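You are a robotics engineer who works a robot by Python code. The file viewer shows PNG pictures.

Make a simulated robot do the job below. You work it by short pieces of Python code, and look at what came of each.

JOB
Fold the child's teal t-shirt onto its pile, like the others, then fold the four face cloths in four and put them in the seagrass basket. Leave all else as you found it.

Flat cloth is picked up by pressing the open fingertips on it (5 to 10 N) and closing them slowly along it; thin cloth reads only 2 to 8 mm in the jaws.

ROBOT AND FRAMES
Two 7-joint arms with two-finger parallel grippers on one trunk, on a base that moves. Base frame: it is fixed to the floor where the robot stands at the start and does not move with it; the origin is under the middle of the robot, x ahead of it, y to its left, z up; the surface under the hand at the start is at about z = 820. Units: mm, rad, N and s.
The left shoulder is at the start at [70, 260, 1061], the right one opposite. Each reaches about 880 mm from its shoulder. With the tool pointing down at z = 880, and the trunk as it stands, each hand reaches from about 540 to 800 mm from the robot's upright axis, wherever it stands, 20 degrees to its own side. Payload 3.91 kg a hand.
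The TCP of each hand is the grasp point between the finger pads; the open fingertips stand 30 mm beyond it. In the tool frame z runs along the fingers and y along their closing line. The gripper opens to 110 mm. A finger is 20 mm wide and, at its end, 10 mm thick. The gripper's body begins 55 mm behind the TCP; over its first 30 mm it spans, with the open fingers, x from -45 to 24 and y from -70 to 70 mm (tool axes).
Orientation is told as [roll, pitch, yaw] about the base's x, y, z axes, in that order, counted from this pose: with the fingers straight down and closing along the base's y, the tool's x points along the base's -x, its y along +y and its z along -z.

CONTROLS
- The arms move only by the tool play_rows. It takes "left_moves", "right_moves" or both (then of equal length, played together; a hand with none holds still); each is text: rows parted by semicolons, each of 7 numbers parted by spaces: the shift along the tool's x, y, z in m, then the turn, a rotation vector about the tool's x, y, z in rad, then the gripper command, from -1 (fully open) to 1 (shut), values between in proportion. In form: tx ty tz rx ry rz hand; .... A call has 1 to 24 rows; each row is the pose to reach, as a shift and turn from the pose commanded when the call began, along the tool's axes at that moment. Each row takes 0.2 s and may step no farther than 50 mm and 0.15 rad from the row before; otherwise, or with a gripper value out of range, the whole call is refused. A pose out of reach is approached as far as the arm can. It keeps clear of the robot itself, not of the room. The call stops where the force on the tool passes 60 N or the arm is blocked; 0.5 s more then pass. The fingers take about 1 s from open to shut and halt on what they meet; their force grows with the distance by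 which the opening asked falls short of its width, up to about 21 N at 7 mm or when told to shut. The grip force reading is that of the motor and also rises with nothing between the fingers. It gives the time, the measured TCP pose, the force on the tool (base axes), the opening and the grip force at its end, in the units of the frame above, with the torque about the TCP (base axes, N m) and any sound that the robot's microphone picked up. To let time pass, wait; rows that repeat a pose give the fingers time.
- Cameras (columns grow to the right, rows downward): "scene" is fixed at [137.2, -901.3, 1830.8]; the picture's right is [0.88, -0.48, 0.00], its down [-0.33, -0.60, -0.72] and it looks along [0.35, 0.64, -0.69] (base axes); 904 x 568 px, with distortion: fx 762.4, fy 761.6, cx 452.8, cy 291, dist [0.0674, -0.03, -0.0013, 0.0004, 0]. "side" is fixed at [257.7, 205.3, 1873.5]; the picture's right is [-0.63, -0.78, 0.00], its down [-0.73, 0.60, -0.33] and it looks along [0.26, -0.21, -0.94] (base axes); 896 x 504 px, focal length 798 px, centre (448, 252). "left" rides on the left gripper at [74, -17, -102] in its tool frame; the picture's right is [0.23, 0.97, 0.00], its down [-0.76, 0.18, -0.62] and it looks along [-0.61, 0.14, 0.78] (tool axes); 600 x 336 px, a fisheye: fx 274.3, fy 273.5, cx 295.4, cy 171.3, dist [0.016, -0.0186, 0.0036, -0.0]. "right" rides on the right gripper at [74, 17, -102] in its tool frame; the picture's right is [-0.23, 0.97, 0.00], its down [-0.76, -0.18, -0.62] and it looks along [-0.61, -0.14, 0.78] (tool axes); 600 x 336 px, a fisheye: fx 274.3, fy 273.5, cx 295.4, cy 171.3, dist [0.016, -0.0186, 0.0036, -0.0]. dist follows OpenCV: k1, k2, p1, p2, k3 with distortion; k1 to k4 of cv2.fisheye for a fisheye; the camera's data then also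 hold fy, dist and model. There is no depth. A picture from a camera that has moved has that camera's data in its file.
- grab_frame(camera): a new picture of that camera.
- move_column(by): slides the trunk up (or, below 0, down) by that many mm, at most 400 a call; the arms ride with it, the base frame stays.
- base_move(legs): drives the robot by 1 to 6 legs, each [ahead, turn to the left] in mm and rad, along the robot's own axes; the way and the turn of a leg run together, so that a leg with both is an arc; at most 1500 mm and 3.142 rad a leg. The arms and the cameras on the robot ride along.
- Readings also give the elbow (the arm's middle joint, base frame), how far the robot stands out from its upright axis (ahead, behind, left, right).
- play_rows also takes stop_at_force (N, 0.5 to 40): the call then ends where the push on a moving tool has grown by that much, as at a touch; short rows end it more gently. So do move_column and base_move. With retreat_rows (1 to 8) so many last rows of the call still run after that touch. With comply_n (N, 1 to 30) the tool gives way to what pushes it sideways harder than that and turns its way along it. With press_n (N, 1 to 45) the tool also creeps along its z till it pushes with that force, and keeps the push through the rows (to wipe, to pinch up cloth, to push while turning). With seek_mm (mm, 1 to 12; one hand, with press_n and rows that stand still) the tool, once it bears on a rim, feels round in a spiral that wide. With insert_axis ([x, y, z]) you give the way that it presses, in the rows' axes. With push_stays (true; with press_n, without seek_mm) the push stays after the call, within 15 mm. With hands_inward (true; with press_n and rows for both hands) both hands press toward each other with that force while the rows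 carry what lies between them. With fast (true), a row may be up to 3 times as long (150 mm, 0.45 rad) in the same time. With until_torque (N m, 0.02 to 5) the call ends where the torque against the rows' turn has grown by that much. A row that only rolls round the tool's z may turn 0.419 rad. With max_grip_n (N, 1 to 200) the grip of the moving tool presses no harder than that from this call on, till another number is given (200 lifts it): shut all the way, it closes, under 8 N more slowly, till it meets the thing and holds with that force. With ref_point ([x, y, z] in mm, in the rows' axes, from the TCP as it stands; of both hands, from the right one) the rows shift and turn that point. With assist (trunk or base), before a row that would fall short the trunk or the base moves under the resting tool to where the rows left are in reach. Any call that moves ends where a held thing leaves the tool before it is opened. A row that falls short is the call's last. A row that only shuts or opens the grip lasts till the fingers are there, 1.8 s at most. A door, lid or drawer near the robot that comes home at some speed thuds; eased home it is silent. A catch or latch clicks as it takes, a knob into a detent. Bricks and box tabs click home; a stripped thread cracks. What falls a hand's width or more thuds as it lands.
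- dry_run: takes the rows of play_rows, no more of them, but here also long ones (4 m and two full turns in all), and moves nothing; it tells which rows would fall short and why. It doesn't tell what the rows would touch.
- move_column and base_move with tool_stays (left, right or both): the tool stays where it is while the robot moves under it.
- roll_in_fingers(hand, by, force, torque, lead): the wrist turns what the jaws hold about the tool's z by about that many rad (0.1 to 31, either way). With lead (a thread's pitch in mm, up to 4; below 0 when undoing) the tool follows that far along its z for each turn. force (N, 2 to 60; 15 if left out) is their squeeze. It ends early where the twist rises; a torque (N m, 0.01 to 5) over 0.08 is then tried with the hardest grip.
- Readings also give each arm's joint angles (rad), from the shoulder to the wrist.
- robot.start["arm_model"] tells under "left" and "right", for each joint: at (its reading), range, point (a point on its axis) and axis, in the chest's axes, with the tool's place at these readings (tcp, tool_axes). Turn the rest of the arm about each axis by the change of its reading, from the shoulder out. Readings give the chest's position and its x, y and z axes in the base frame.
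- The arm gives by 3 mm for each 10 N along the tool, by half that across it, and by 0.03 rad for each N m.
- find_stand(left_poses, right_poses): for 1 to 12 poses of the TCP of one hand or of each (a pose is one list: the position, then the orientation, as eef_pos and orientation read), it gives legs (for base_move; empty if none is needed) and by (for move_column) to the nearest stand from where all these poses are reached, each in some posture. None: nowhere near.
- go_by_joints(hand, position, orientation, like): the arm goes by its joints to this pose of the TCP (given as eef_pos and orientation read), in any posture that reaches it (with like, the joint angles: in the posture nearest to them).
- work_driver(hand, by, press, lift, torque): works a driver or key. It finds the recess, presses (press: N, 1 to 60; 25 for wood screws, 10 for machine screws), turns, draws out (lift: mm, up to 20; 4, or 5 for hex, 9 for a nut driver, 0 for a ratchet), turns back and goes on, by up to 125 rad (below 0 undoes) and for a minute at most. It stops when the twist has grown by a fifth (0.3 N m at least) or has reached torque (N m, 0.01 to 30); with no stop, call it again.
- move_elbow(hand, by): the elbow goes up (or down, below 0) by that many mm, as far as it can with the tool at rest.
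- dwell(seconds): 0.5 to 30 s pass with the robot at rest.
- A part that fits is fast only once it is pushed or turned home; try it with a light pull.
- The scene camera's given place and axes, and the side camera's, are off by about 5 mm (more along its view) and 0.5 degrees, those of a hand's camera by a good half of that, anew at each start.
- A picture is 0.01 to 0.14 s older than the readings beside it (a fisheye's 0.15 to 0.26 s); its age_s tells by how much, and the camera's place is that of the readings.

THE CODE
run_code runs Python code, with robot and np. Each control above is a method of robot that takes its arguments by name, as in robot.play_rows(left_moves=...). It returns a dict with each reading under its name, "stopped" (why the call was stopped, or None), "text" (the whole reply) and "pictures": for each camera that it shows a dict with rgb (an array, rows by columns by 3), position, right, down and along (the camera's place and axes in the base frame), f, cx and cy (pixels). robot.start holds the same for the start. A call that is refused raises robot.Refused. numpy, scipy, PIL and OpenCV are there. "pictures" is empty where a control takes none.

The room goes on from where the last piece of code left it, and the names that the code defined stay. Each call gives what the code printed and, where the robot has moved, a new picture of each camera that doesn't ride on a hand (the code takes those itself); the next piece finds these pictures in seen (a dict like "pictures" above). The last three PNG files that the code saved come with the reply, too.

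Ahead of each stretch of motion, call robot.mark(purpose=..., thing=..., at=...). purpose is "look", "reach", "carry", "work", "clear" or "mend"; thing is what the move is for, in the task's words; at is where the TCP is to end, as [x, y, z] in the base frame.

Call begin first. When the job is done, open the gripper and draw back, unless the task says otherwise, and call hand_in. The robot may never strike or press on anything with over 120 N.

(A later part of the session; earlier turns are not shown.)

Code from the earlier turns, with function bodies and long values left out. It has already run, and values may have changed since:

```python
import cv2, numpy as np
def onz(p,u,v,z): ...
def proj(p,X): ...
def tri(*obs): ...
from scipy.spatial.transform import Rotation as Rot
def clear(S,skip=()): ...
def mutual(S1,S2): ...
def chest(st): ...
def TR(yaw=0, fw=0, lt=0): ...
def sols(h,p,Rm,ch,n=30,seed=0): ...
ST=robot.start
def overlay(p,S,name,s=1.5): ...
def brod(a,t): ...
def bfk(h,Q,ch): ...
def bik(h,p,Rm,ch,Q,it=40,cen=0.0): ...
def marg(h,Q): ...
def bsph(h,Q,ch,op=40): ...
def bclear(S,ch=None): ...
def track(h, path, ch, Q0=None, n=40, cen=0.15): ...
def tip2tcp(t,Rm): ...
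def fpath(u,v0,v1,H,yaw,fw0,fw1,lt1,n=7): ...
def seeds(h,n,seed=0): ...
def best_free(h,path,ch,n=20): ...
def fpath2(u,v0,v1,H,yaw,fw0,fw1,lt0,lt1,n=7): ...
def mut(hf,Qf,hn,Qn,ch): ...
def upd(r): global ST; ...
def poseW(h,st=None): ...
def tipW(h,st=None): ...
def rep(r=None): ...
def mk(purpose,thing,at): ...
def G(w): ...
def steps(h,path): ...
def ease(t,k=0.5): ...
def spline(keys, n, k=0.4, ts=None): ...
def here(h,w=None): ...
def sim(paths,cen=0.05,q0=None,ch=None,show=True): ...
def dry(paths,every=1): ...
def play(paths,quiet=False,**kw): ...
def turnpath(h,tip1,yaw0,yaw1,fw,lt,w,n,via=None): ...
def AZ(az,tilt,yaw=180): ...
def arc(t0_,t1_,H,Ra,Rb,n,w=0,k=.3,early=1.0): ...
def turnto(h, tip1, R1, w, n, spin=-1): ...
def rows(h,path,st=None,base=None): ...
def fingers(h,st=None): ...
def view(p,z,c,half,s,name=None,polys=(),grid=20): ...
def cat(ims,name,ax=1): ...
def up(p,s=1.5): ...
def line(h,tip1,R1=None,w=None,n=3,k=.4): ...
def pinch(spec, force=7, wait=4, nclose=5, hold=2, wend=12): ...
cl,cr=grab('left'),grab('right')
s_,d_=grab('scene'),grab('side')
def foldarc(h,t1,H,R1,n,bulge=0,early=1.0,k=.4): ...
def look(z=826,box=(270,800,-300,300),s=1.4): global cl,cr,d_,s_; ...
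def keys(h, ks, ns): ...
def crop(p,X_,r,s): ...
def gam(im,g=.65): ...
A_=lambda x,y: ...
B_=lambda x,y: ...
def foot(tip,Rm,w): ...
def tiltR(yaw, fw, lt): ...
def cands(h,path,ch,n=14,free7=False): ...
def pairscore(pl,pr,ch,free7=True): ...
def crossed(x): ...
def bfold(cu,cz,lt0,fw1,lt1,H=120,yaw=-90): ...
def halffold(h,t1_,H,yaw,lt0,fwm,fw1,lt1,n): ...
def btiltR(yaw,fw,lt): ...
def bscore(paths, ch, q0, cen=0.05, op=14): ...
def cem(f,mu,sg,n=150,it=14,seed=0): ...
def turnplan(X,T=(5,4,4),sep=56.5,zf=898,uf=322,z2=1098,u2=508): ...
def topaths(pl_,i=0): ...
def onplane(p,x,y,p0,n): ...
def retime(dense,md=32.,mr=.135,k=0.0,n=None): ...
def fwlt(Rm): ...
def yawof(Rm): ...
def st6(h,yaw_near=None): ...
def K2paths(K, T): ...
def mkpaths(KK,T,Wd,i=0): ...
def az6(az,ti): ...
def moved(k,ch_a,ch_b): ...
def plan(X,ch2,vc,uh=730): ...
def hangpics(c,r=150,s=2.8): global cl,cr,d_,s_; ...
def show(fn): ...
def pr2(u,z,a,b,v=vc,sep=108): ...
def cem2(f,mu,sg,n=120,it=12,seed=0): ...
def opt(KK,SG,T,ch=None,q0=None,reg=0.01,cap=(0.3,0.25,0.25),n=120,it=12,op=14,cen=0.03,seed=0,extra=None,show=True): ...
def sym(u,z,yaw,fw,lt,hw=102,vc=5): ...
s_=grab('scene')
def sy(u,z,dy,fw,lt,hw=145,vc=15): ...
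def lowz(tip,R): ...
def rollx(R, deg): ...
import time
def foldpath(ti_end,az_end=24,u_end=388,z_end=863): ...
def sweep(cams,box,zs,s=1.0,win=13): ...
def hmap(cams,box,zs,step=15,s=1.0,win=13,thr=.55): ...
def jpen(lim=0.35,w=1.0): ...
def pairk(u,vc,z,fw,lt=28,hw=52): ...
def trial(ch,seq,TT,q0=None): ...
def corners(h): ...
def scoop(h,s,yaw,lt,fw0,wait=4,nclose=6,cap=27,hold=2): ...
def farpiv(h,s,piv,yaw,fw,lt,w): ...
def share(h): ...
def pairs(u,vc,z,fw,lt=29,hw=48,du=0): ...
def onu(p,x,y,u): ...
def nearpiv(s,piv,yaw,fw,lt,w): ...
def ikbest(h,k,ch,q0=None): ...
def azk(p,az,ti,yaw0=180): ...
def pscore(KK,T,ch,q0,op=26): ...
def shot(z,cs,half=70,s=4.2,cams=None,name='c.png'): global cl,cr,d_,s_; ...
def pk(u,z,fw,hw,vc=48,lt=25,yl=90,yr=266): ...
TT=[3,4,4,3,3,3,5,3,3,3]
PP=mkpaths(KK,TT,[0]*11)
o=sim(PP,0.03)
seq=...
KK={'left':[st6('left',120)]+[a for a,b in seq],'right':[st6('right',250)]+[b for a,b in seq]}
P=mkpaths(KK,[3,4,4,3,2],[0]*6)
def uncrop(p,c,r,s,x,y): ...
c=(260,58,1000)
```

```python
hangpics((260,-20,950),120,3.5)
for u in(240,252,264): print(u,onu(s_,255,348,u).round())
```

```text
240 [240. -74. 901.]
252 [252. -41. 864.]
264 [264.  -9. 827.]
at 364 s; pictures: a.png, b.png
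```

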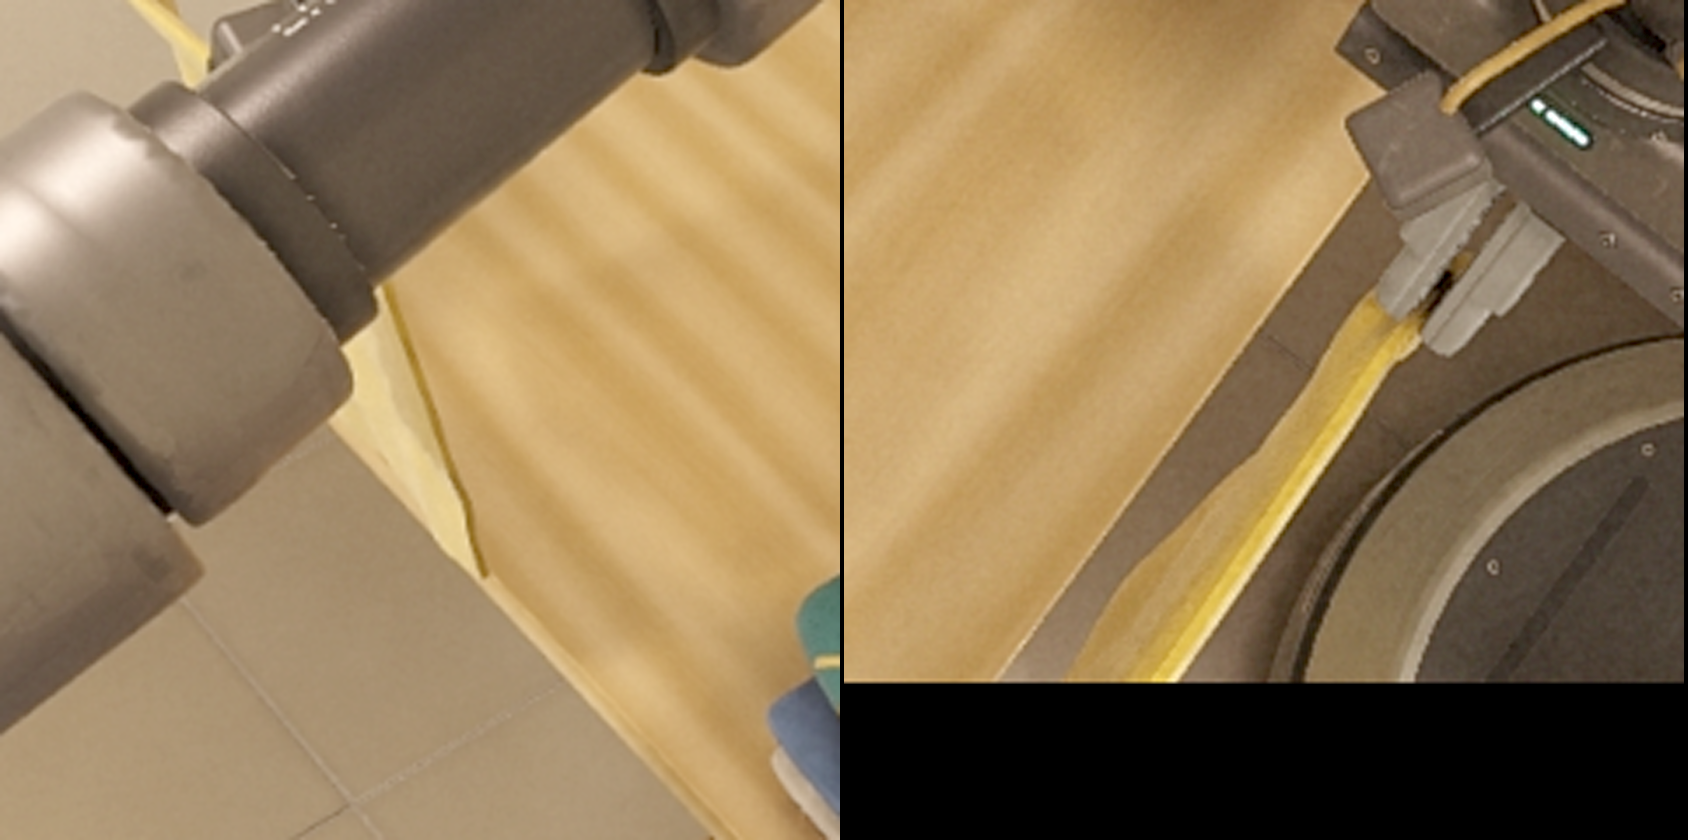

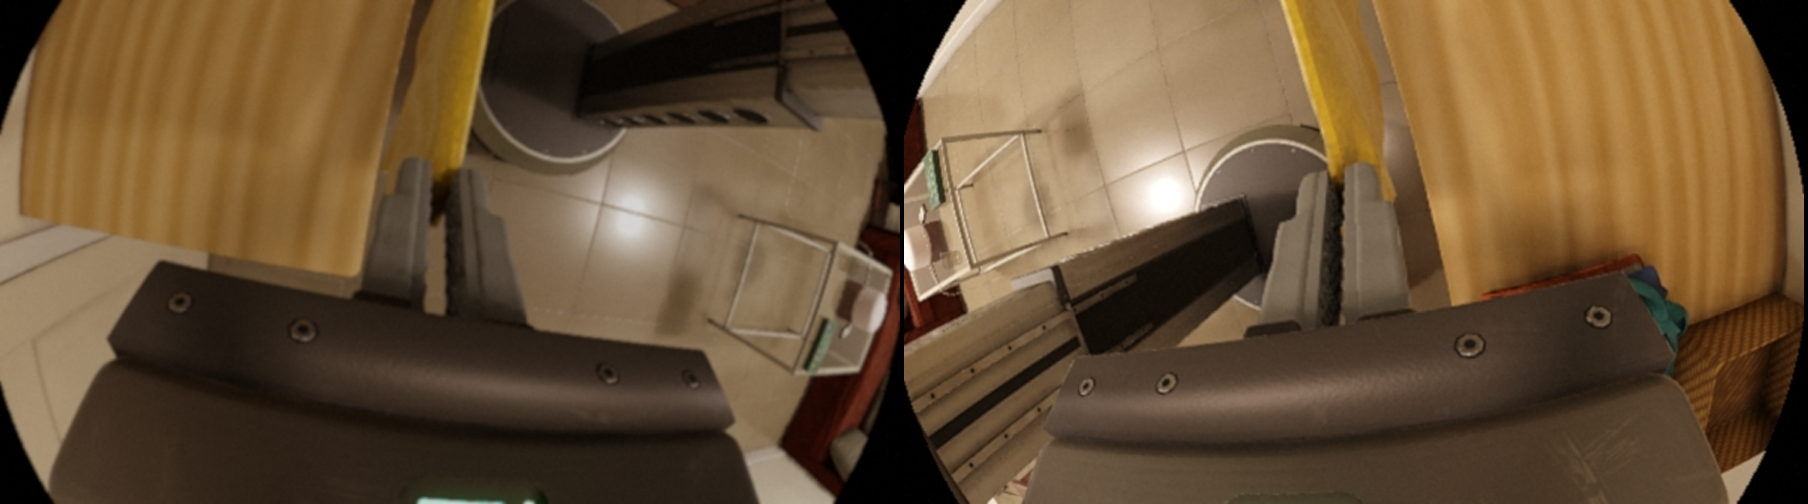

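```python
VC=58
seq=[pk(240,1040,-3,100,VC),pk(238,985,-3,100,VC),pk(330,958,4,100,VC),pk(430,935,12,100,VC),pk(500,921,18,100,VC)]
KK={'left':[st6('left',90)]+[a for a,b in seq],'right':[st6('right',266)]+[b for a,b in seq]}
P=mkpaths(KK,[3,2,3,3,4],[0]*6); print([steps(h,P[h]) for h in P]); sim(P,0.03); dry(P)
mk('work','yellow face cloth: lay its lower half on the counter',tip2tcp(*P['left'][-1][:2]))
play(P)
look(824,(250,570,-130,250),2.3)
```

```text
[(np.float64(37.4), np.float64(0.047)), (np.float64(37.4), np.float64(0.047))]
left end q [ 1.4   0.8  -2.08  1.35 -0.44  0.18 -2.47] margin 0.24 at 0 clear 114.0 14 (114, 'shelf/cam') err 0.0 at 0
right end q [ 1.39 -0.19 -2.17  0.94 -0.5   0.03 -1.81] margin 0.21 at 14 clear 73.0 14 (73, 'shelf/w6') err 0.0 at 14
 mutual (121, 'cam/cam')
dry: every row is in reach
t 367.4 stopped None chest [-125.7 -150.7 1380.1] -1.7
  left tip [500.9 160.3 921.5] z [ 0.28 -0.4  -0.87] y [-0.96 -0.06 -0.28] op 3.2 gf 20.3 F [ 0.9 -1.2  0.5] q [ 1.4   0.8  -2.06  1.35 -0.46  0.18 -2.48] (114, 'shelf/cam')
  right tip [501.  -43.3 921. ] z [ 0.28  0.41 -0.87] y [ 0.96 -0.12  0.25] op 4.4 gf 20.6 F [ 0.2  1.4 -0.5] q [ 1.38 -0.18 -2.13  0.93 -0.53  0.02 -1.85] (71, 'shelf/w6')
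at 368 s; pictures: scene, side, a.png, b.png
```

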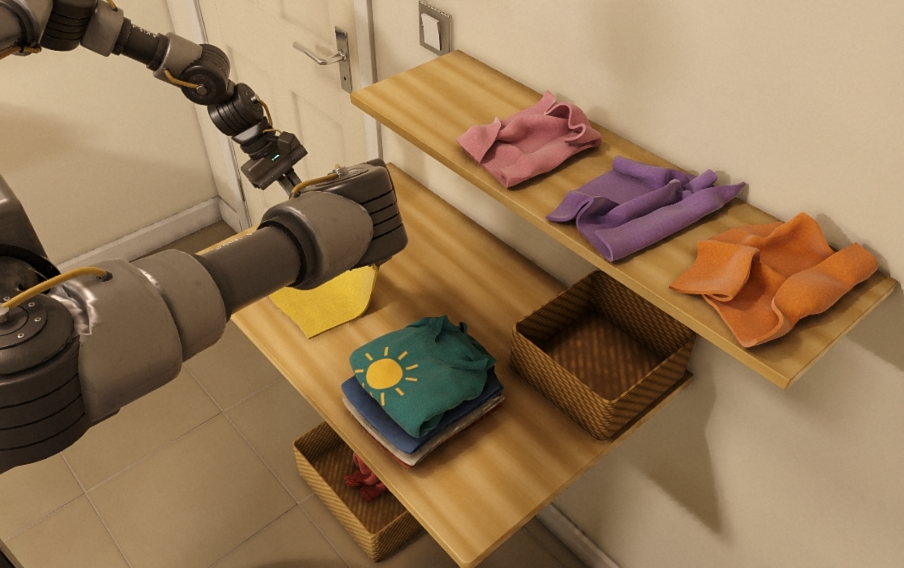

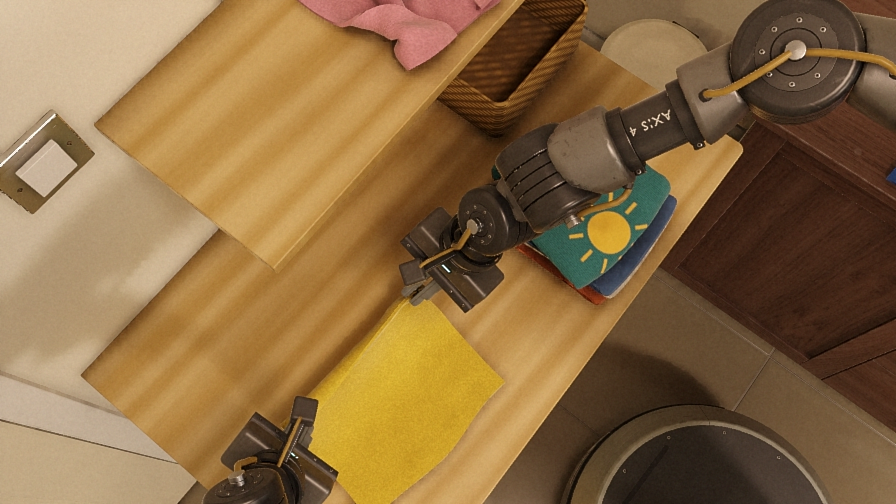

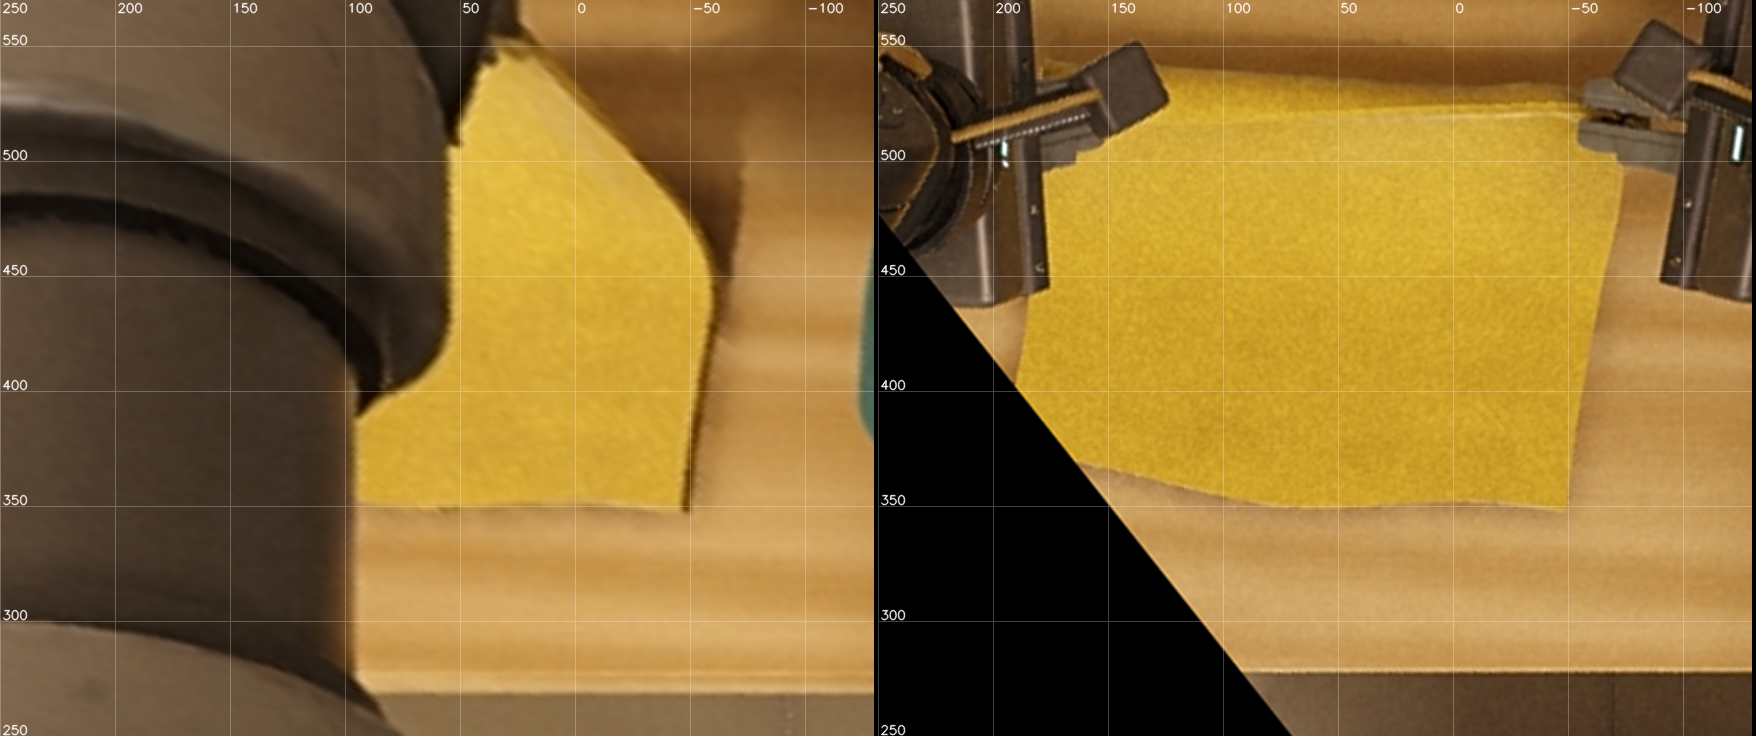

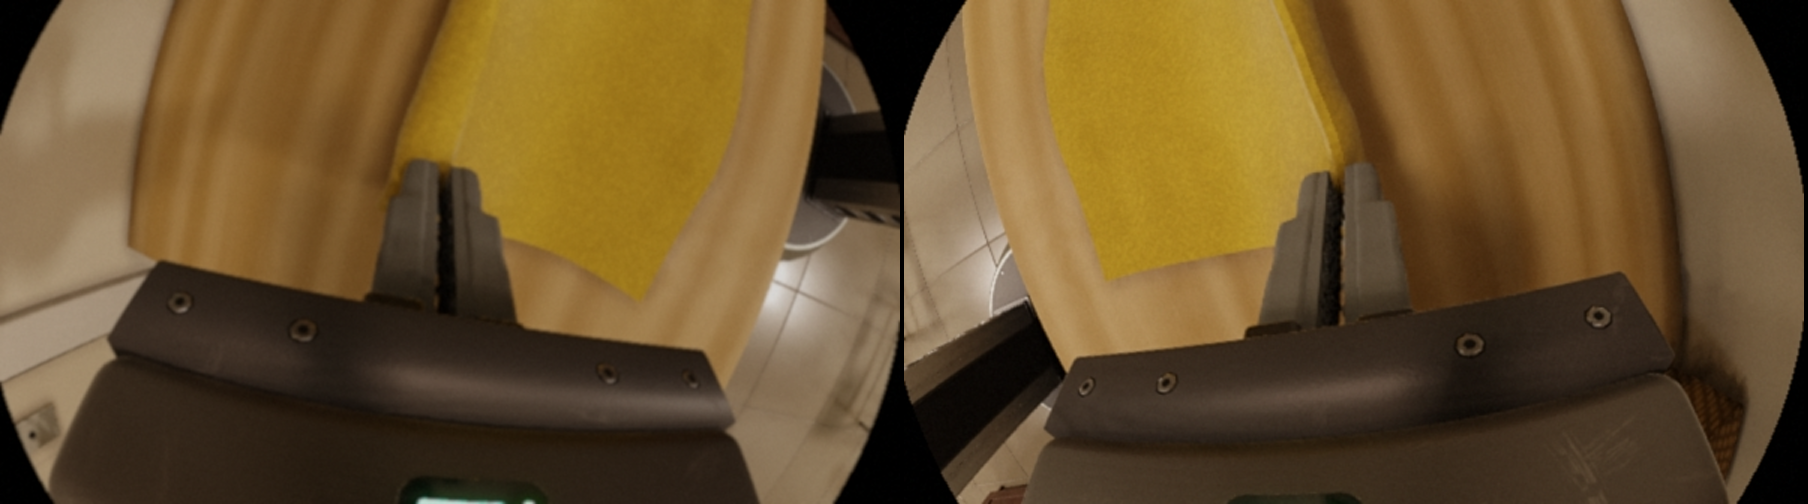

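```python
NL=onz(cl,640/1.5,301/1.5,824); NR=onz(cr,(1108-904)/1.5,281/1.5,824); print(NL.round(),NR.round(),np.linalg.norm(NL-NR).round())
def fold1(NL,NR,dl,dr,sep,zend=837,yl=90,yr=266):
    e=(NL-NR)[:2]; e/=np.linalg.norm(e); s=np.array([e[1],-e[0]]); m=(NL+NR)[:2]/2; rot=np.degrees(np.arctan2(s[1],s[0]))
    tl=m+e*sep/2+s*dl; tr=m-e*sep/2+s*dr; KK={}
    for h,t,y,lt in(('left',tl,yl,-25),('right',tr,yr,25)):
        k0=st6(h,y); f=lambda a:k0[:2]+(t-k0[:2])*a
        KK[h]=[k0,[*f(.1),900,y+rot*.2,16,lt],[*f(.48),898,y+rot*.5,12,lt],[*f(.85),874,y+rot*.9,7,lt],[*t,zend,y+rot,4,lt]]
    print('targets',tl.round(),tr.round(),'rot',round(rot,1)); return KK
KK=fold1(NL,NR,28,40,201)
P=mkpaths(KK,[2,3,3,3],[0]*5); print([steps(h,P[h]) for h in P]); sim(P,0.03)
mk('work','yellow face cloth: first fold',tip2tcp(*P['left'][-1][:2]))
play(P)
look(828,(280,540,-110,240),2.5)
```

```text
[377. 196. 824.] [349. -49. 824.] 246.0
targets [402. 170.] [391. -31.] rot -6.5
[(np.float64(15.4), np.float64(0.031)), (np.float64(16.7), np.float64(0.037))]
left end q [ 1.26  0.8  -2.13  1.33 -0.45  0.28 -2.61] margin 0.39 at 10 clear 74.0 10 (68, 'counter/finger') err 0.0 at 10
right end q [ 1.19 -0.17 -2.06  0.96 -0.6   0.03 -1.79] margin 0.21 at 0 clear 58.0 10 (58, 'pile/body') err 0.0 at 1
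 mutual (125, 'cam/cam')
t 371.1 stopped None chest [-126.  -151.2 1379.3] -1.7
  left tip [402.2 170.  837.4] z [ 0.07 -0.42 -0.91] y [-0.99  0.09 -0.12] op 3.1 gf 21.3 F [ 1.2 -0.6  1.9] q [ 1.28  0.79 -2.18  1.34 -0.42  0.27 -2.59] (70, 'counter/finger')
  right tip [390.3 -31.6 838.7] z [ 0.07  0.42 -0.9 ] y [ 0.98 -0.18 -0.01] op 4.4 gf 20.9 F [ 0.5  0.6 -0.1] q [ 1.21 -0.18 -2.1   0.99 -0.56  0.03 -1.75] (57, 'pile/body')
at 371 s; pictures: scene, side, a.png, b.png
```

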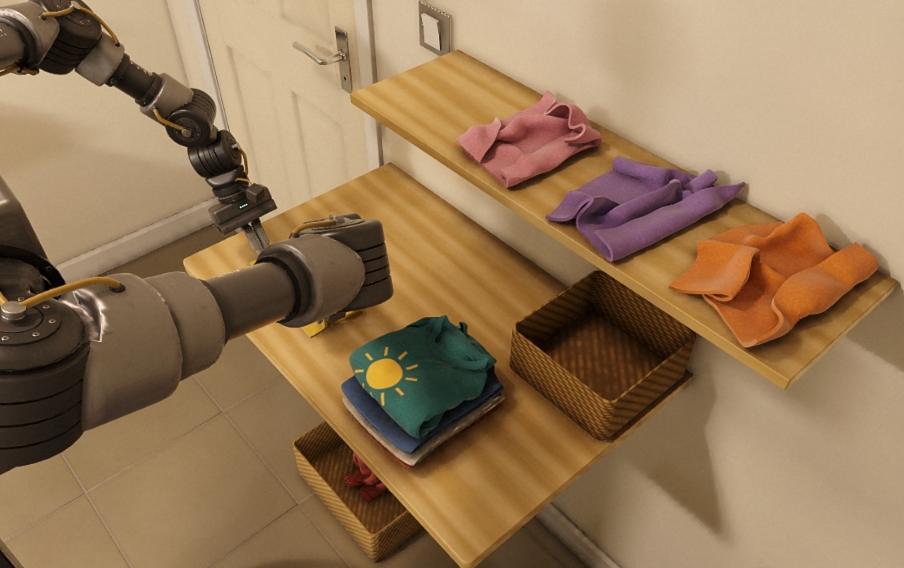

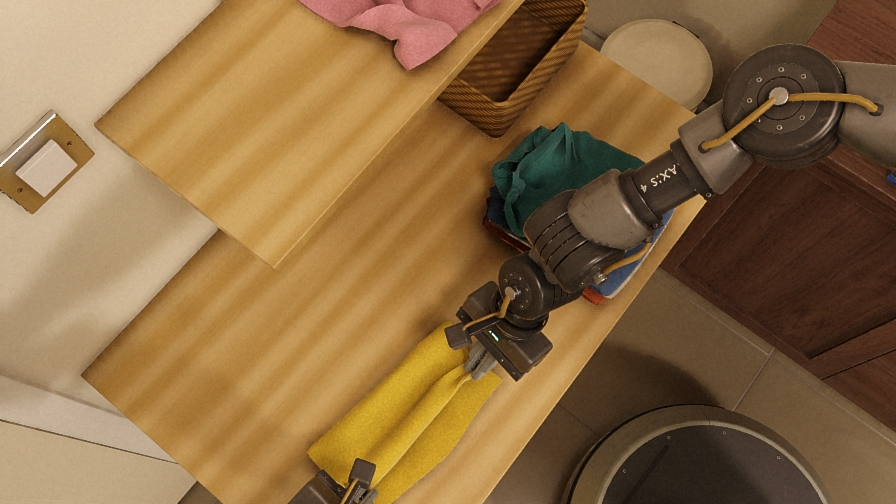

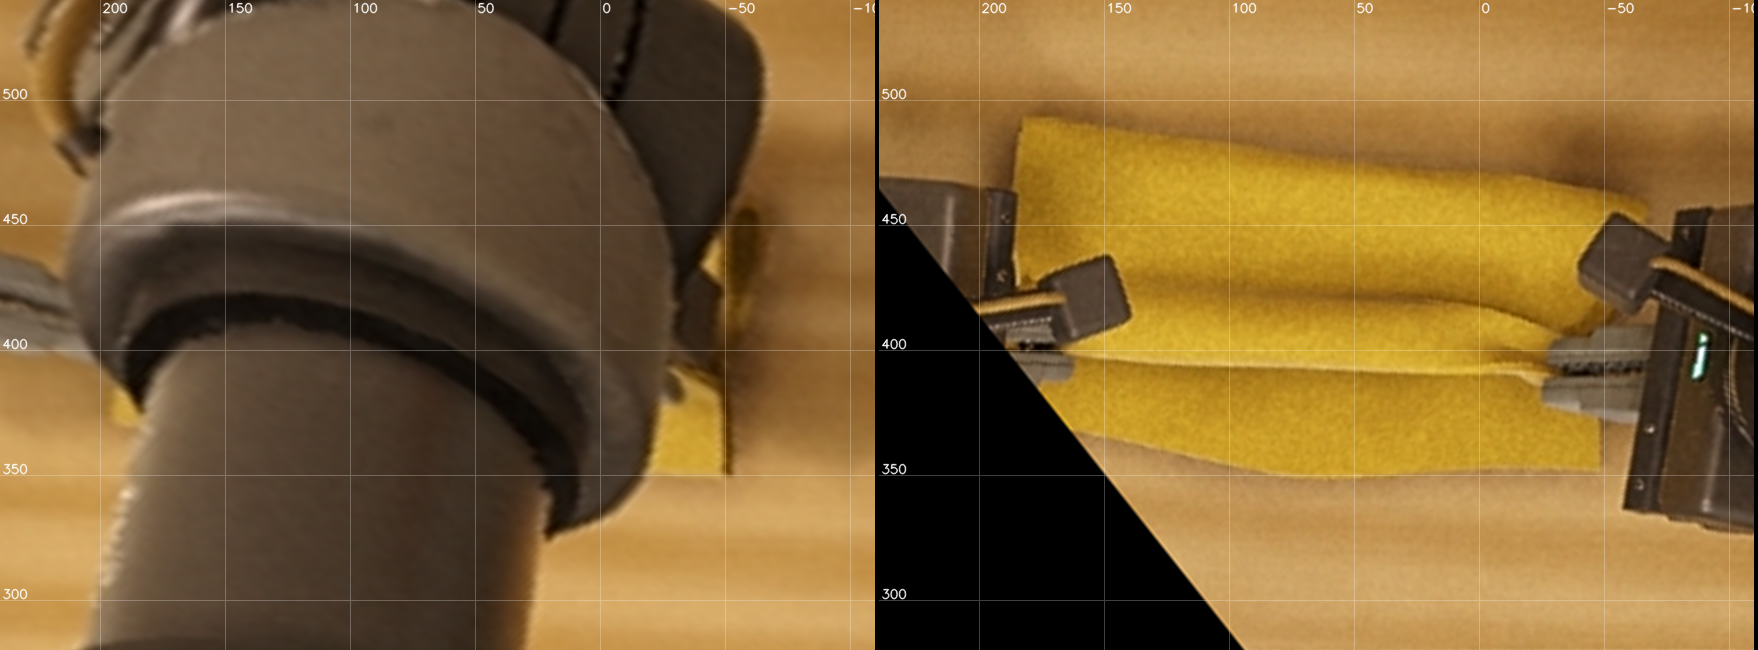

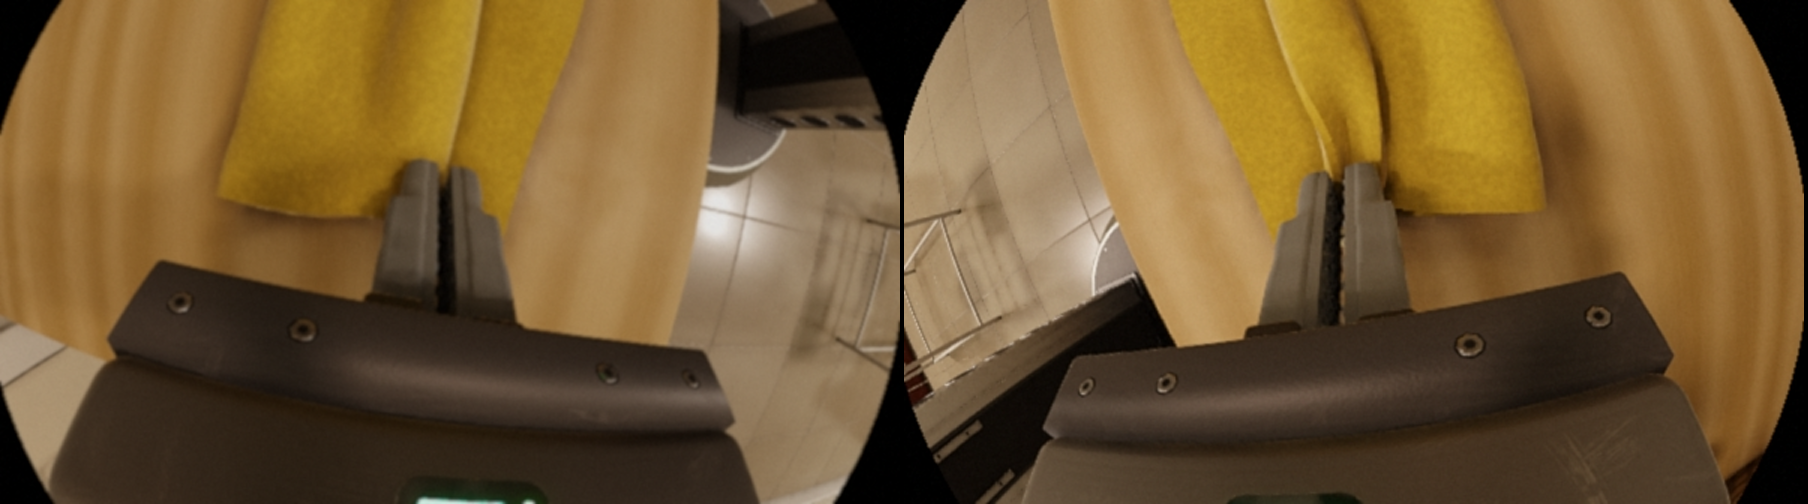

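```python
def release1(h,s,w1=30,push=10):
    t,Rm,w0=here(h); y=Rm[:,1]*s; y=y/np.linalg.norm(y[:2]); y[2]=0   # horizontal, toward the far finger
    return [(t-y*((w-w0)/2+p)+np.array([0,0,dz]),Rm,w) for w,p,dz in((14,0,0),(24,push*.3,1),(w1,push*.8,3),(w1,push*1.3,10))]
def k6(pose,yaw_near):
    t,Rm,w=pose; y=yawof(Rm); y+=360*np.round((yaw_near-y)/360); return np.r_[t,y,fwlt(Rm)]
rl,rr=release1('left',-1),release1('right',1)
KL=[k6(rl[-1],90),[375,195,890,88,6,-25],[390,255,1000,96,10,-25]]
KR=[k6(rr[-1],260),[368,-45,885,245,10,20],[392,-48,885,195,16,6],[402,-44,868,174,18,-2]]
P={'left':rl+mkpaths({'left':KL},[3,9],[30,30,34])['left'],'right':rr+mkpaths({'right':KR},[3,6,3],[30,32,36,38])['right']}
print([steps(h,P[h]) for h in P]); sim(P,0.03); dry(P)
mk('reach','yellow face cloth: right end of the strip',tip2tcp(*P['right'][-1][:2]))
play(P)
look(828,(280,540,-110,240),2.5)
cat([gam(view(p,827,(405,-45),80,5,polys=foot(*here('right'))),.8) for p in(cr,d_)],'c.png')
```

```text
[(np.float64(16.5), np.float64(0.029)), (np.float64(18.3), np.float64(0.16))]
left end q [ 1.62  1.16 -2.08  1.66 -0.74  0.27 -2.48] margin 0.39 at 0 clear 74.0 0 (68, 'counter/finger') err 0.0 at 0
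right end q [ 1.11 -0.39 -1.71  0.75 -1.14 -0.61 -0.43] margin 0.01 at 15 clear 58.0 0 (58, 'pile/body') err 0.0 at 15
 mutual (126, 'cam/cam')
dry: every row is in reach
Traceback (most recent call last):
  File "code190", line 13, in <module>
    play(P)
    ~~~~^^^
  File "code19", line 43, in play
    r=upd(robot.play_rows(**kw))
          ~~~~~~~~~~~~~~~^^^^^^
Refused: row 10 steps farther than a row can; nothing moved
at 371 s; pictures: scene, side
```

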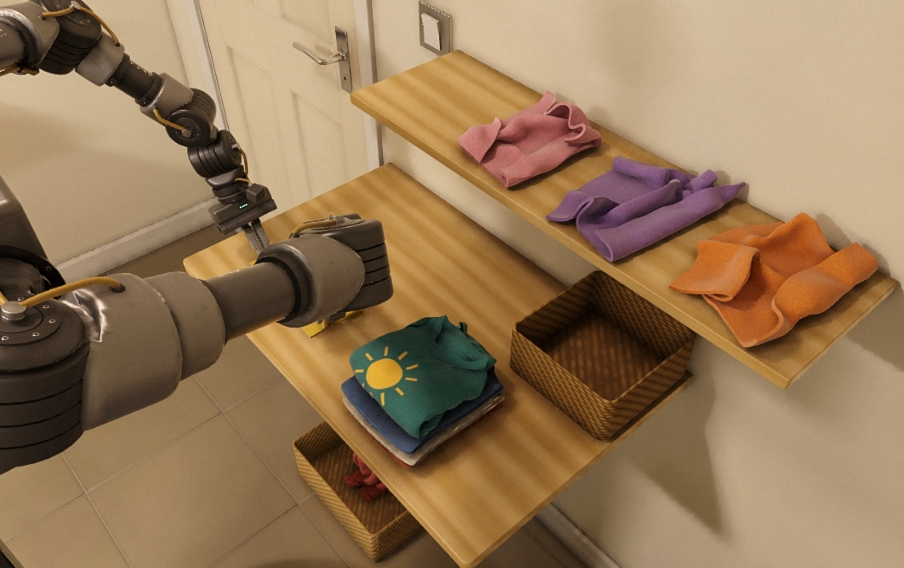

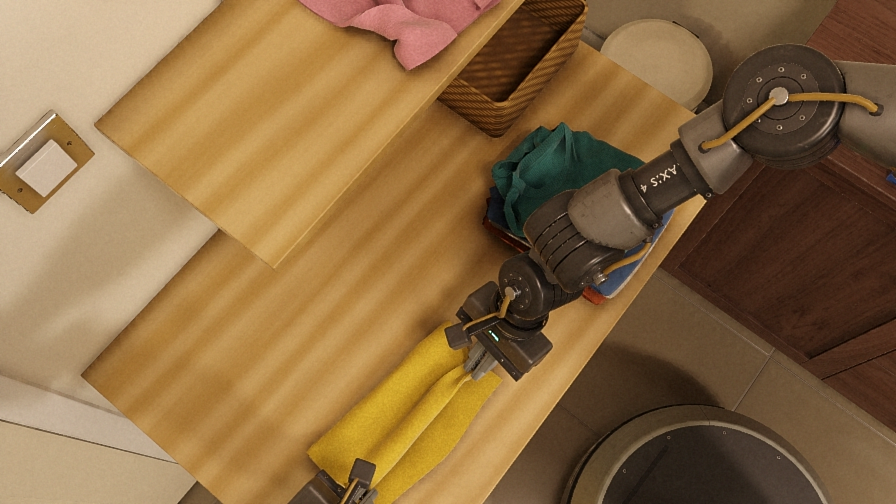

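```python
def reach(h,ks,ch,q0=None,n=8,op=30,cen=0.03,first=None):
    q0=np.array(ST[h+'_joint angles']) if q0 is None else q0
    k0=moved(st6(h,ks[0][3]),chest(ST),ch) if first is None else first
    T=[n]*len(ks); Pp=K2paths({h:np.array([[k0]+ks],float)},T)[h]
    Qs,M,Cl,E=track(h,[(tip2tcp(t,Rm),Rm) for t,Rm in zip(Pp[0][0],Pp[1][0])],ch,Q0=q0,cen=cen)
    return [(round(float(M[0,i-n+1:i+1].min()),2),round(float(E[0,i-n+1:i+1].max())),clear(bsph(h,Qs[0,i:i+1],ch,op)[0])) for i in np.cumsum(T)-1],Qs[0,-1].round(2)
for zt in(1100,1200,1300):
  for hd in(-1.7,12):
    ch=np.array([-126,-151,zt,np.radians(hd)])
    print(zt,hd,'spine left ',*reach('right',[[380,-60,1000,200,25,10],[420,45,830,174,28,-3]],ch))
    print(zt,hd,'fold2 right',*reach('right',[[380,-60,1000,200,25,10],[405,-45,830,174,25,-3],[435,165,845,174,25,35]],ch))
```

```text
1100 -1.7 spine left  [(0.11, 0, (136, 'shelf/cam')), (0.01, 545, (-46, 'counter/w6'))] [ 0.69 -0.39  0.75  0.79 -1.46 -2.   -0.77]
1100 -1.7 fold2 right [(0.1, 0, (136, 'shelf/cam')), (0.01, 0, (64, 'counter/finger')), (0.01, 153, (59, 'counter/body'))] [ 1.86 -0.39 -2.22  1.09 -0.61  0.19  0.33]
1100 12 spine left  [(0.09, 0, (136, 'shelf/cam')), (0.01, 0, (63, 'counter/finger'))] [ 1.86 -0.39 -2.05  1.28 -1.27 -0.03  0.42]
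1100 12 fold2 right [(0.09, 0, (136, 'shelf/cam')), (0.12, 0, (64, 'counter/finger')), (0.2, 0, (48, 'counter/body'))] [ 1.74 -0.2  -1.96  1.31 -0.7  -0.22  0.28]
1200 -1.7 spine left  [(0.12, 0, (136, 'shelf/cam')), (0.01, 150, (53, 'pile/fore'))] [ 0.72 -0.39 -1.12  1.22  0.13 -1.65 -2.05]
1200 -1.7 fold2 right [(0.12, 0, (136, 'shelf/cam')), (0.01, 0, (64, 'counter/finger')), (0.01, 107, (14, 'counter/body'))] [ 1.08 -0.39 -1.32  0.86 -0.95 -0.45 -0.75]
1200 12 spine left  [(0.11, 0, (136, 'shelf/cam')), (0.01, 0, (63, 'counter/finger'))] [ 1.57 -0.39 -2.03  1.12 -1.29 -0.28  0.3 ]
1200 12 fold2 right [(0.1, 0, (136, 'shelf/cam')), (0.13, 0, (64, 'counter/finger')), (0.19, 0, (48, 'counter/body'))] [ 1.52 -0.22 -2.01  1.19 -0.59 -0.32  0.12]
1300 -1.7 spine left  [(0.14, 0, (136, 'shelf/cam')), (0.01, 85, (58, 'counter/finger'))] [ 0.59 -0.39 -1.03  1.04  0.1  -1.6  -2.08]
1300 -1.7 fold2 right [(0.14, 0, (136, 'shelf/cam')), (0.01, 0, (64, 'counter/finger')), (0.01, 173, (31, 'counter/body'))] [ 1.06 -0.39 -1.61  0.61 -0.67 -0.22 -0.68]
1300 12 spine left  [(0.12, 0, (136, 'shelf/cam')), (0.01, 0, (63, 'counter/finger'))] [ 1.27 -0.39 -1.95  0.84 -1.2  -0.53  0.02]
1300 12 fold2 right [(0.11, 0, (136, 'shelf/cam')), (0.13, 0, (64, 'counter/finger')), (0.15, 0, (48, 'counter/body'))] [ 1.28 -0.25 -2.04  0.95 -0.45 -0.32 -0.11]
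at 371 s; pictures: none, as the robot has not moved
```

```python
def ZR(yaw0,ti,pitch,az=0):   # picked with tilt ti about the closing axis, turned to yaw0, then pitched about v
    return Rot.from_euler('z',az,degrees=True).as_matrix()@Rot.from_euler('y',-pitch,degrees=True).as_matrix()@AZ(yaw0-180,ti)
def kz(p,ti,pitch,az=0): return k6((np.array(p,float),ZR(90,ti,pitch,az),0),90)
ks=[kz((540,-400,1040),18,40),kz((630,-428,985),18,50),kz((700,-430,925),18,46),kz((732,-430,862),18,42)]
for hd in(-25,-35,-45):
  for zt in(1180,1280,1380):
    ch=np.array([-126,-151,zt,np.radians(hd)])
    k0=moved([420,65,1050,150,20,-8],chest(ST),ch); k0[2]=1050
    q0=track('left',[(tip2tcp(k0[:3],tiltR(*k0[3:])),tiltR(*k0[3:]))]*4,ch,Q0=[1.6,.8,-2,1.5,-.7,.1,-1.5],cen=.1)[0][0,-1]
    print(hd,zt,*reach('left',ks,ch,q0=q0,n=4,op=20,first=k0))
```

```text
-25 1180 [(0.35, 0, (21, 'shelf/body')), (0.35, 0, (47, 'shelf/cam')), (0.31, 0, (-3, 'shelf/w5')), (0.01, 345, (-33, 'pile/w6'))] [ 1.34 -0.39 -2.38  0.04 -1.06  0.76 -2.51]
-25 1280 [(0.39, 0, (21, 'shelf/body')), (0.35, 0, (47, 'shelf/w5')), (0.01, 7, (12, 'shelf/w5')), (0.01, 305, (-3, 'basketF/body'))] [ 1.49 -0.11 -2.56  0.64 -0.33 -0.03 -1.57]
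-25 1380 [(0.45, 0, (21, 'shelf/body')), (0.31, 0, (44, 'shelf/w5')), (0.01, 117, (31, 'shelf/w6')), (0.01, 602, (49, 'shelf/finger'))] [ 1.54  0.85 -2.12  2.19 -0.53 -1.86 -1.2 ]
-35 1180 [(0.31, 0, (21, 'shelf/body')), (0.34, 0, (46, 'shelf/w6')), (0.32, 0, (-20, 'shelf/w5')), (0.33, 0, (16, 'basketL/body'))] [ 1.55  0.16 -2.23  0.67 -0.58 -0.11 -1.91]
-35 1280 [(0.36, 0, (21, 'shelf/body')), (0.34, 0, (37, 'shelf/w5')), (0.32, 0, (-22, 'shelf/w5')), (0.01, 6, (13, 'basketL/body'))] [ 1.29 -0.01 -2.56  0.23 -0.38  0.14 -1.72]
-35 1380 [(0.44, 0, (21, 'shelf/body')), (0.31, 0, (32, 'shelf/w5')), (0.3, 0, (-11, 'shelf/w5')), (0.01, 247, (-7, 'basketF/body'))] [ 1.11 -0.04 -2.56  0.09 -0.27  0.12 -1.7 ]
-45 1180 [(0.26, 0, (21, 'shelf/body')), (0.31, 0, (42, 'shelf/w5')), (0.31, 0, (-30, 'shelf/w5')), (0.32, 0, (2, 'shelf/fore'))] [ 1.64  0.5  -2.23  1.05 -0.6  -0.31 -1.84]
-45 1280 [(0.3, 0, (21, 'shelf/body')), (0.33, 0, (30, 'shelf/w5')), (0.31, 0, (-31, 'shelf/w5')), (0.32, 0, (6, 'shelf/fore'))] [ 1.41  0.42 -2.22  0.82 -0.44 -0.29 -1.89]
-45 1380 [(0.41, 0, (21, 'shelf/body')), (0.3, 0, (23, 'shelf/w5')), (0.28, 0, (-28, 'shelf/w5')), (0.16, 10, (9, 'basketL/body'))] [ 1.13  0.21 -2.41  0.28 -0.26 -0.03 -1.76]
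at 371 s; pictures: none, as the robot has not moved
```

```python
def q_at(h,k,ch,seed):
    Rm=tiltR(*k[3:]); return track(h,[(tip2tcp(np.array(k[:3],float),Rm),Rm)]*5,ch,Q0=seed,cen=.08)[0][0,-1]
t0=time.time()
for hd,zt in((-35,1080),(-35,1180),(-42,1130)):
    ch=np.array([-126,-151,zt,np.radians(hd)])
    k0=moved([420,65,1050,150,20,-8],chest(ST),ch); k0[2]=1050; k0[4]=35; k0[5]=-20
    q0={'left':q_at('left',k0,ch,[1.6,.8,-2,1.5,-.7,.1,-1.5])}
    ks=[k0,kz((540,-400,1030),18,48),kz((630,-428,975),18,55),kz((695,-430,922),18,52),kz((728,-430,868),18,45)]
    SG=[[0]*6,[10,10,8,8,8,8],[6,5,6,8,8,8],[5,4,6,8,6,8],[3,4,3,8,6,8]]
    print('A',hd,zt); opt({'left':ks},{'left':SG},[3,3,3,3],ch=ch,q0=q0,op=16,n=100,it=10,cap=(0.25,0.2,0.2))
    k0=np.array([600,-230,950,172,50,-15.]); q0={'left':q_at('left',k0,ch,[1.6,.5,-2,1.2,-.7,.1,-1.])}
    ks=[k0,[680,-330,945,176,52,-12],[692,-490,938,180,50,-10],[694,-455,905,180,45,-5],[696,-420,868,180,40,0]]
    print('B',hd,zt); opt({'left':ks},{'left':SG},[3,4,3,3],ch=ch,q0=q0,op=16,n=100,it=10,cap=(0.25,0.2,0.2))
print(time.time()-t0)
```

```text
A -35 1080
score -0.07 [[0.25 0.16]]
left [[449, -270, 1050, 117, 35, -20], [544, -390, 1025, 84, 43, -28], [627, -432, 970, 79, 60, -23], [706, -435, 934, 67, 52, -5], [732, -428, 868, 74, 45, -10]] endq [ 1.71  0.   -2.34  0.54 -0.88 -0.01 -2.06]
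B -35 1080
score -0.087 [[0.2  0.17]]
left [[600, -230, 950, 172, 50, -15], [694, -335, 940, 180, 61, -2], [692, -489, 936, 181, 59, -14], [699, -458, 901, 181, 45, -6], [703, -425, 870, 180, 39, -3]] endq [ 1.67 -0.12 -2.41  0.3  -1.03  0.24 -0.32]
A -35 1180
score -0.078 [[0.26 0.16]]
left [[449, -270, 1050, 117, 35, -20], [525, -387, 1029, 81, 41, -34], [624, -432, 973, 80, 53, -34], [705, -440, 943, 59, 54, -3], [732, -431, 869, 71, 46, -13]] endq [ 1.51  0.01 -2.24  0.44 -0.75 -0.14 -2.19]
B -35 1180
score -0.008 [[0.28 0.21]]
left [[600, -230, 950, 172, 50, -15], [676, -317, 948, 171, 64, -16], [689, -493, 942, 184, 62, 3], [703, -456, 904, 182, 45, 4], [698, -421, 870, 182, 34, 4]] endq [ 1.34 -0.04 -0.7   0.22 -0.38 -1.12 -1.78]
A -42 1130
score -0.128 [[0.31 0.12]]
left [[430, -339, 1050, 110, 35, -20], [541, -393, 1029, 74, 38, -30], [633, -432, 967, 79, 49, -25], [710, -431, 939, 72, 56, -3], [733, -430, 870, 66, 48, -14]] endq [ 1.74  0.28 -2.37  0.96 -0.79 -0.28 -2.01]
B -42 1130
score -0.124 [[0.29 0.12]]
left [[600, -230, 950, 172, 50, -15], [682, -332, 954, 175, 63, -4], [684, -504, 941, 206, 53, -12], [697, -457, 912, 186, 50, 3], [702, -429, 867, 179, 40, 8]] endq [ 1.56 -0.06 -2.4   0.23 -1.14  0.11 -0.37]
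5.468231201171875
at 371 s; pictures: none, as the robot has not moved
```

```python
for hd in(14,20,25):
  for zt in(1200,1380):
    ch=np.array([-126,-151,zt,np.radians(hd)])
    print(hd,zt,*reach('right',[[380,-40,900,200,25,10],[405,-45,830,174,24,-3],[425,60,930,174,24,15],[435,165,845,174,24,30],[425,80,880,174,26,3],[420,80,830,174,28,-3]],ch,n=5))
for hd,zt in((-2,1100),(-2,1200),(-2,1300),(5,1200),(-10,1200)):
    ch=np.array([-126,-151,zt,np.radians(hd)])
    k0=np.array([470,-100,950,165,32,-5.]); q0={'right':q_at('right',k0,ch,[1.5,-.2,-2,1.2,-.9,-.3,-.3])}
    ks=[k0,[620,-200,950,176,55,0],[688,-320,942,180,60,0],[695,-410,930,180,57,0],[698,-440,870,180,40,0]]
    SG=[[0]*6,[15,15,6,8,8,8],[6,5,6,6,8,8],[5,4,6,6,6,8],[3,4,3,4,6,6]]
    print('R2',hd,zt); opt({'right':ks},{'right':SG},[4,3,3,4],ch=ch,q0=q0,op=16,n=100,it=10,cap=(0.25,0.2,0.2))
```

```text
14 1200 [(0.06, 0, (77, 'pile/body')), (0.08, 0, (64, 'counter/finger')), (0.17, 0, (114, 'shelf/cam')), (0.19, 0, (56, 'counter/body')), (0.06, 0, (111, 'counter/finger')), (0.01, 7, (62, 'counter/finger'))] [ 1.36 -0.39 -1.62  0.85 -1.46 -0.66  0.02]
14 1380 [(0.28, 0, (77, 'pile/body')), (0.23, 0, (64, 'counter/finger')), (0.3, 0, (114, 'shelf/cam')), (0.08, 0, (56, 'counter/body')), (0.08, 0, (111, 'counter/finger')), (0.01, 0, (63, 'counter/finger'))] [ 0.88 -0.39 -1.34  0.49 -0.58 -1.05 -1.02]
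20 1200 [(0.05, 0, (77, 'pile/body')), (0.08, 0, (64, 'counter/finger')), (0.18, 0, (114, 'shelf/cam')), (0.31, 0, (56, 'counter/body')), (0.18, 0, (111, 'counter/finger')), (0.07, 0, (63, 'counter/finger'))] [ 1.62 -0.34 -2.12  1.17 -1.26 -0.19  0.43]
20 1380 [(0.23, 0, (77, 'pile/body')), (0.19, 0, (64, 'counter/finger')), (0.26, 0, (114, 'shelf/cam')), (0.26, 0, (56, 'counter/body')), (0.22, 0, (111, 'counter/finger')), (0.06, 0, (63, 'counter/finger'))] [ 1.04 -0.34 -1.75  0.54 -0.98 -0.73 -0.33]
25 1200 [(0.05, 0, (77, 'pile/body')), (0.08, 0, (64, 'counter/finger')), (0.19, 0, (114, 'shelf/cam')), (0.41, 0, (56, 'counter/body')), (0.21, 0, (111, 'counter/finger')), (0.16, 0, (63, 'counter/finger'))] [ 1.66 -0.24 -2.16  1.31 -1.25 -0.19  0.56]
25 1380 [(0.19, 0, (77, 'pile/body')), (0.16, 0, (64, 'counter/finger')), (0.23, 0, (114, 'shelf/cam')), (0.39, 0, (56, 'counter/body')), (0.29, 0, (111, 'counter/finger')), (0.18, 0, (63, 'counter/finger'))] [ 1.08 -0.22 -1.8   0.72 -1.08 -0.72 -0.11]
R2 -2 1100
score -0.037 [[0.39 0.18]]
right [[470, -100, 950, 165, 32, -5], [618, -226, 948, 172, 55, 2], [683, -319, 941, 180, 62, -2], [698, -413, 933, 178, 56, 11], [708, -439, 868, 180, 40, 1]] endq [ 1.8   0.26 -2.37  0.93 -0.54  0.11 -0.68]
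R2 -2 1200
score -0.05 [[0.35 0.17]]
right [[470, -100, 950, 165, 32, -5], [624, -227, 949, 174, 50, 6], [682, -317, 943, 181, 61, 0], [697, -411, 929, 181, 55, 10], [707, -439, 868, 180, 40, 2]] endq [ 1.6   0.24 -2.35  0.8  -0.43  0.06 -0.73]
R2 -2 1300
score -0.028 [[0.27 0.18]]
right [[470, -100, 950, 165, 32, -5], [612, -178, 950, 174, 47, -3], [686, -310, 935, 180, 53, 6], [697, -411, 933, 182, 55, 8], [705, -439, 868, 180, 38, 0]] endq [ 1.29  0.05 -2.41  0.25 -0.38  0.26 -0.78]
R2 5 1200
score -0.08 [[0.27 0.14]]
right [[470, -100, 950, 165, 32, -5], [636, -207, 949, 182, 54, 2], [688, -316, 943, 180, 56, 6], [697, -414, 937, 180, 55, 8], [707, -441, 871, 180, 42, 0]] endq [ 1.67  0.47 -2.36  1.09 -0.44 -0.16 -0.69]
R2 -10 1200
score -0.011 [[0.33 0.21]]
right [[470, -100, 950, 165, 32, -5], [617, -228, 950, 175, 55, 7], [687, -317, 942, 181, 58, -7], [697, -415, 932, 179, 55, 1], [704, -440, 882, 180, 40, -1]] endq [ 1.45 -0.12 -2.37  0.21 -0.52  0.35 -0.86]
at 371 s; pictures: none, as the robot has not moved
```

```python
KL=[k6(rl[-1],90),[375,192,890,88,6,-25],[385,225,975,96,10,-25]]
KR=[k6(rr[-1],260),[370,-45,882,246,10,20],[395,-52,885,208,18,12]]
P={'left':rl+mkpaths({'left':KL},[3,5],[30,30,34])['left'],'right':rr+mkpaths({'right':KR},[3,5],[30,33,38])['right']}
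print([steps(h,P[h]) for h in P]); sim(P,0.03)
mk('clear','yellow face cloth: first fold',tip2tcp(*P['right'][-1][:2]))
play(P)
mk('reach','yellow face cloth: right end of the strip',tip2tcp(np.array([405,-45,832.]),AZ(-6,22)))
upd(robot.base_move(legs=[[0,float(np.radians(23)-chest(ST)[3])]],tool_stays='right')); rep()
look(828,(280,540,-110,240),2.5)
cat([gam(view(p,827,(405,-45),80,5,polys=foot(*here('right'))),.8) for p in(cr,d_)],'c.png')
```

```text
[(np.float64(19.7), np.float64(0.029)), (np.float64(16.8), np.float64(0.158))]
left end q [ 1.56  1.12 -2.09  1.7  -0.66  0.2  -2.42] margin 0.39 at 0 clear 74.0 0 (68, 'counter/finger') err 0.0 at 0
right end q [ 1.19 -0.15 -1.81  1.2  -0.96 -0.52 -0.86] margin 0.23 at 0 clear 57.0 10 (57, 'pile/body') err 0.0 at 0
 mutual (126, 'cam/cam')
Traceback (most recent call last):
  File "code195", line 7, in <module>
    play(P)
    ~~~~^^^
  File "code19", line 43, in play
    r=upd(robot.play_rows(**kw))
          ~~~~~~~~~~~~~~~^^^^^^
Refused: row 12 steps farther than a row can; nothing moved
at 371 s; pictures: scene, side
```

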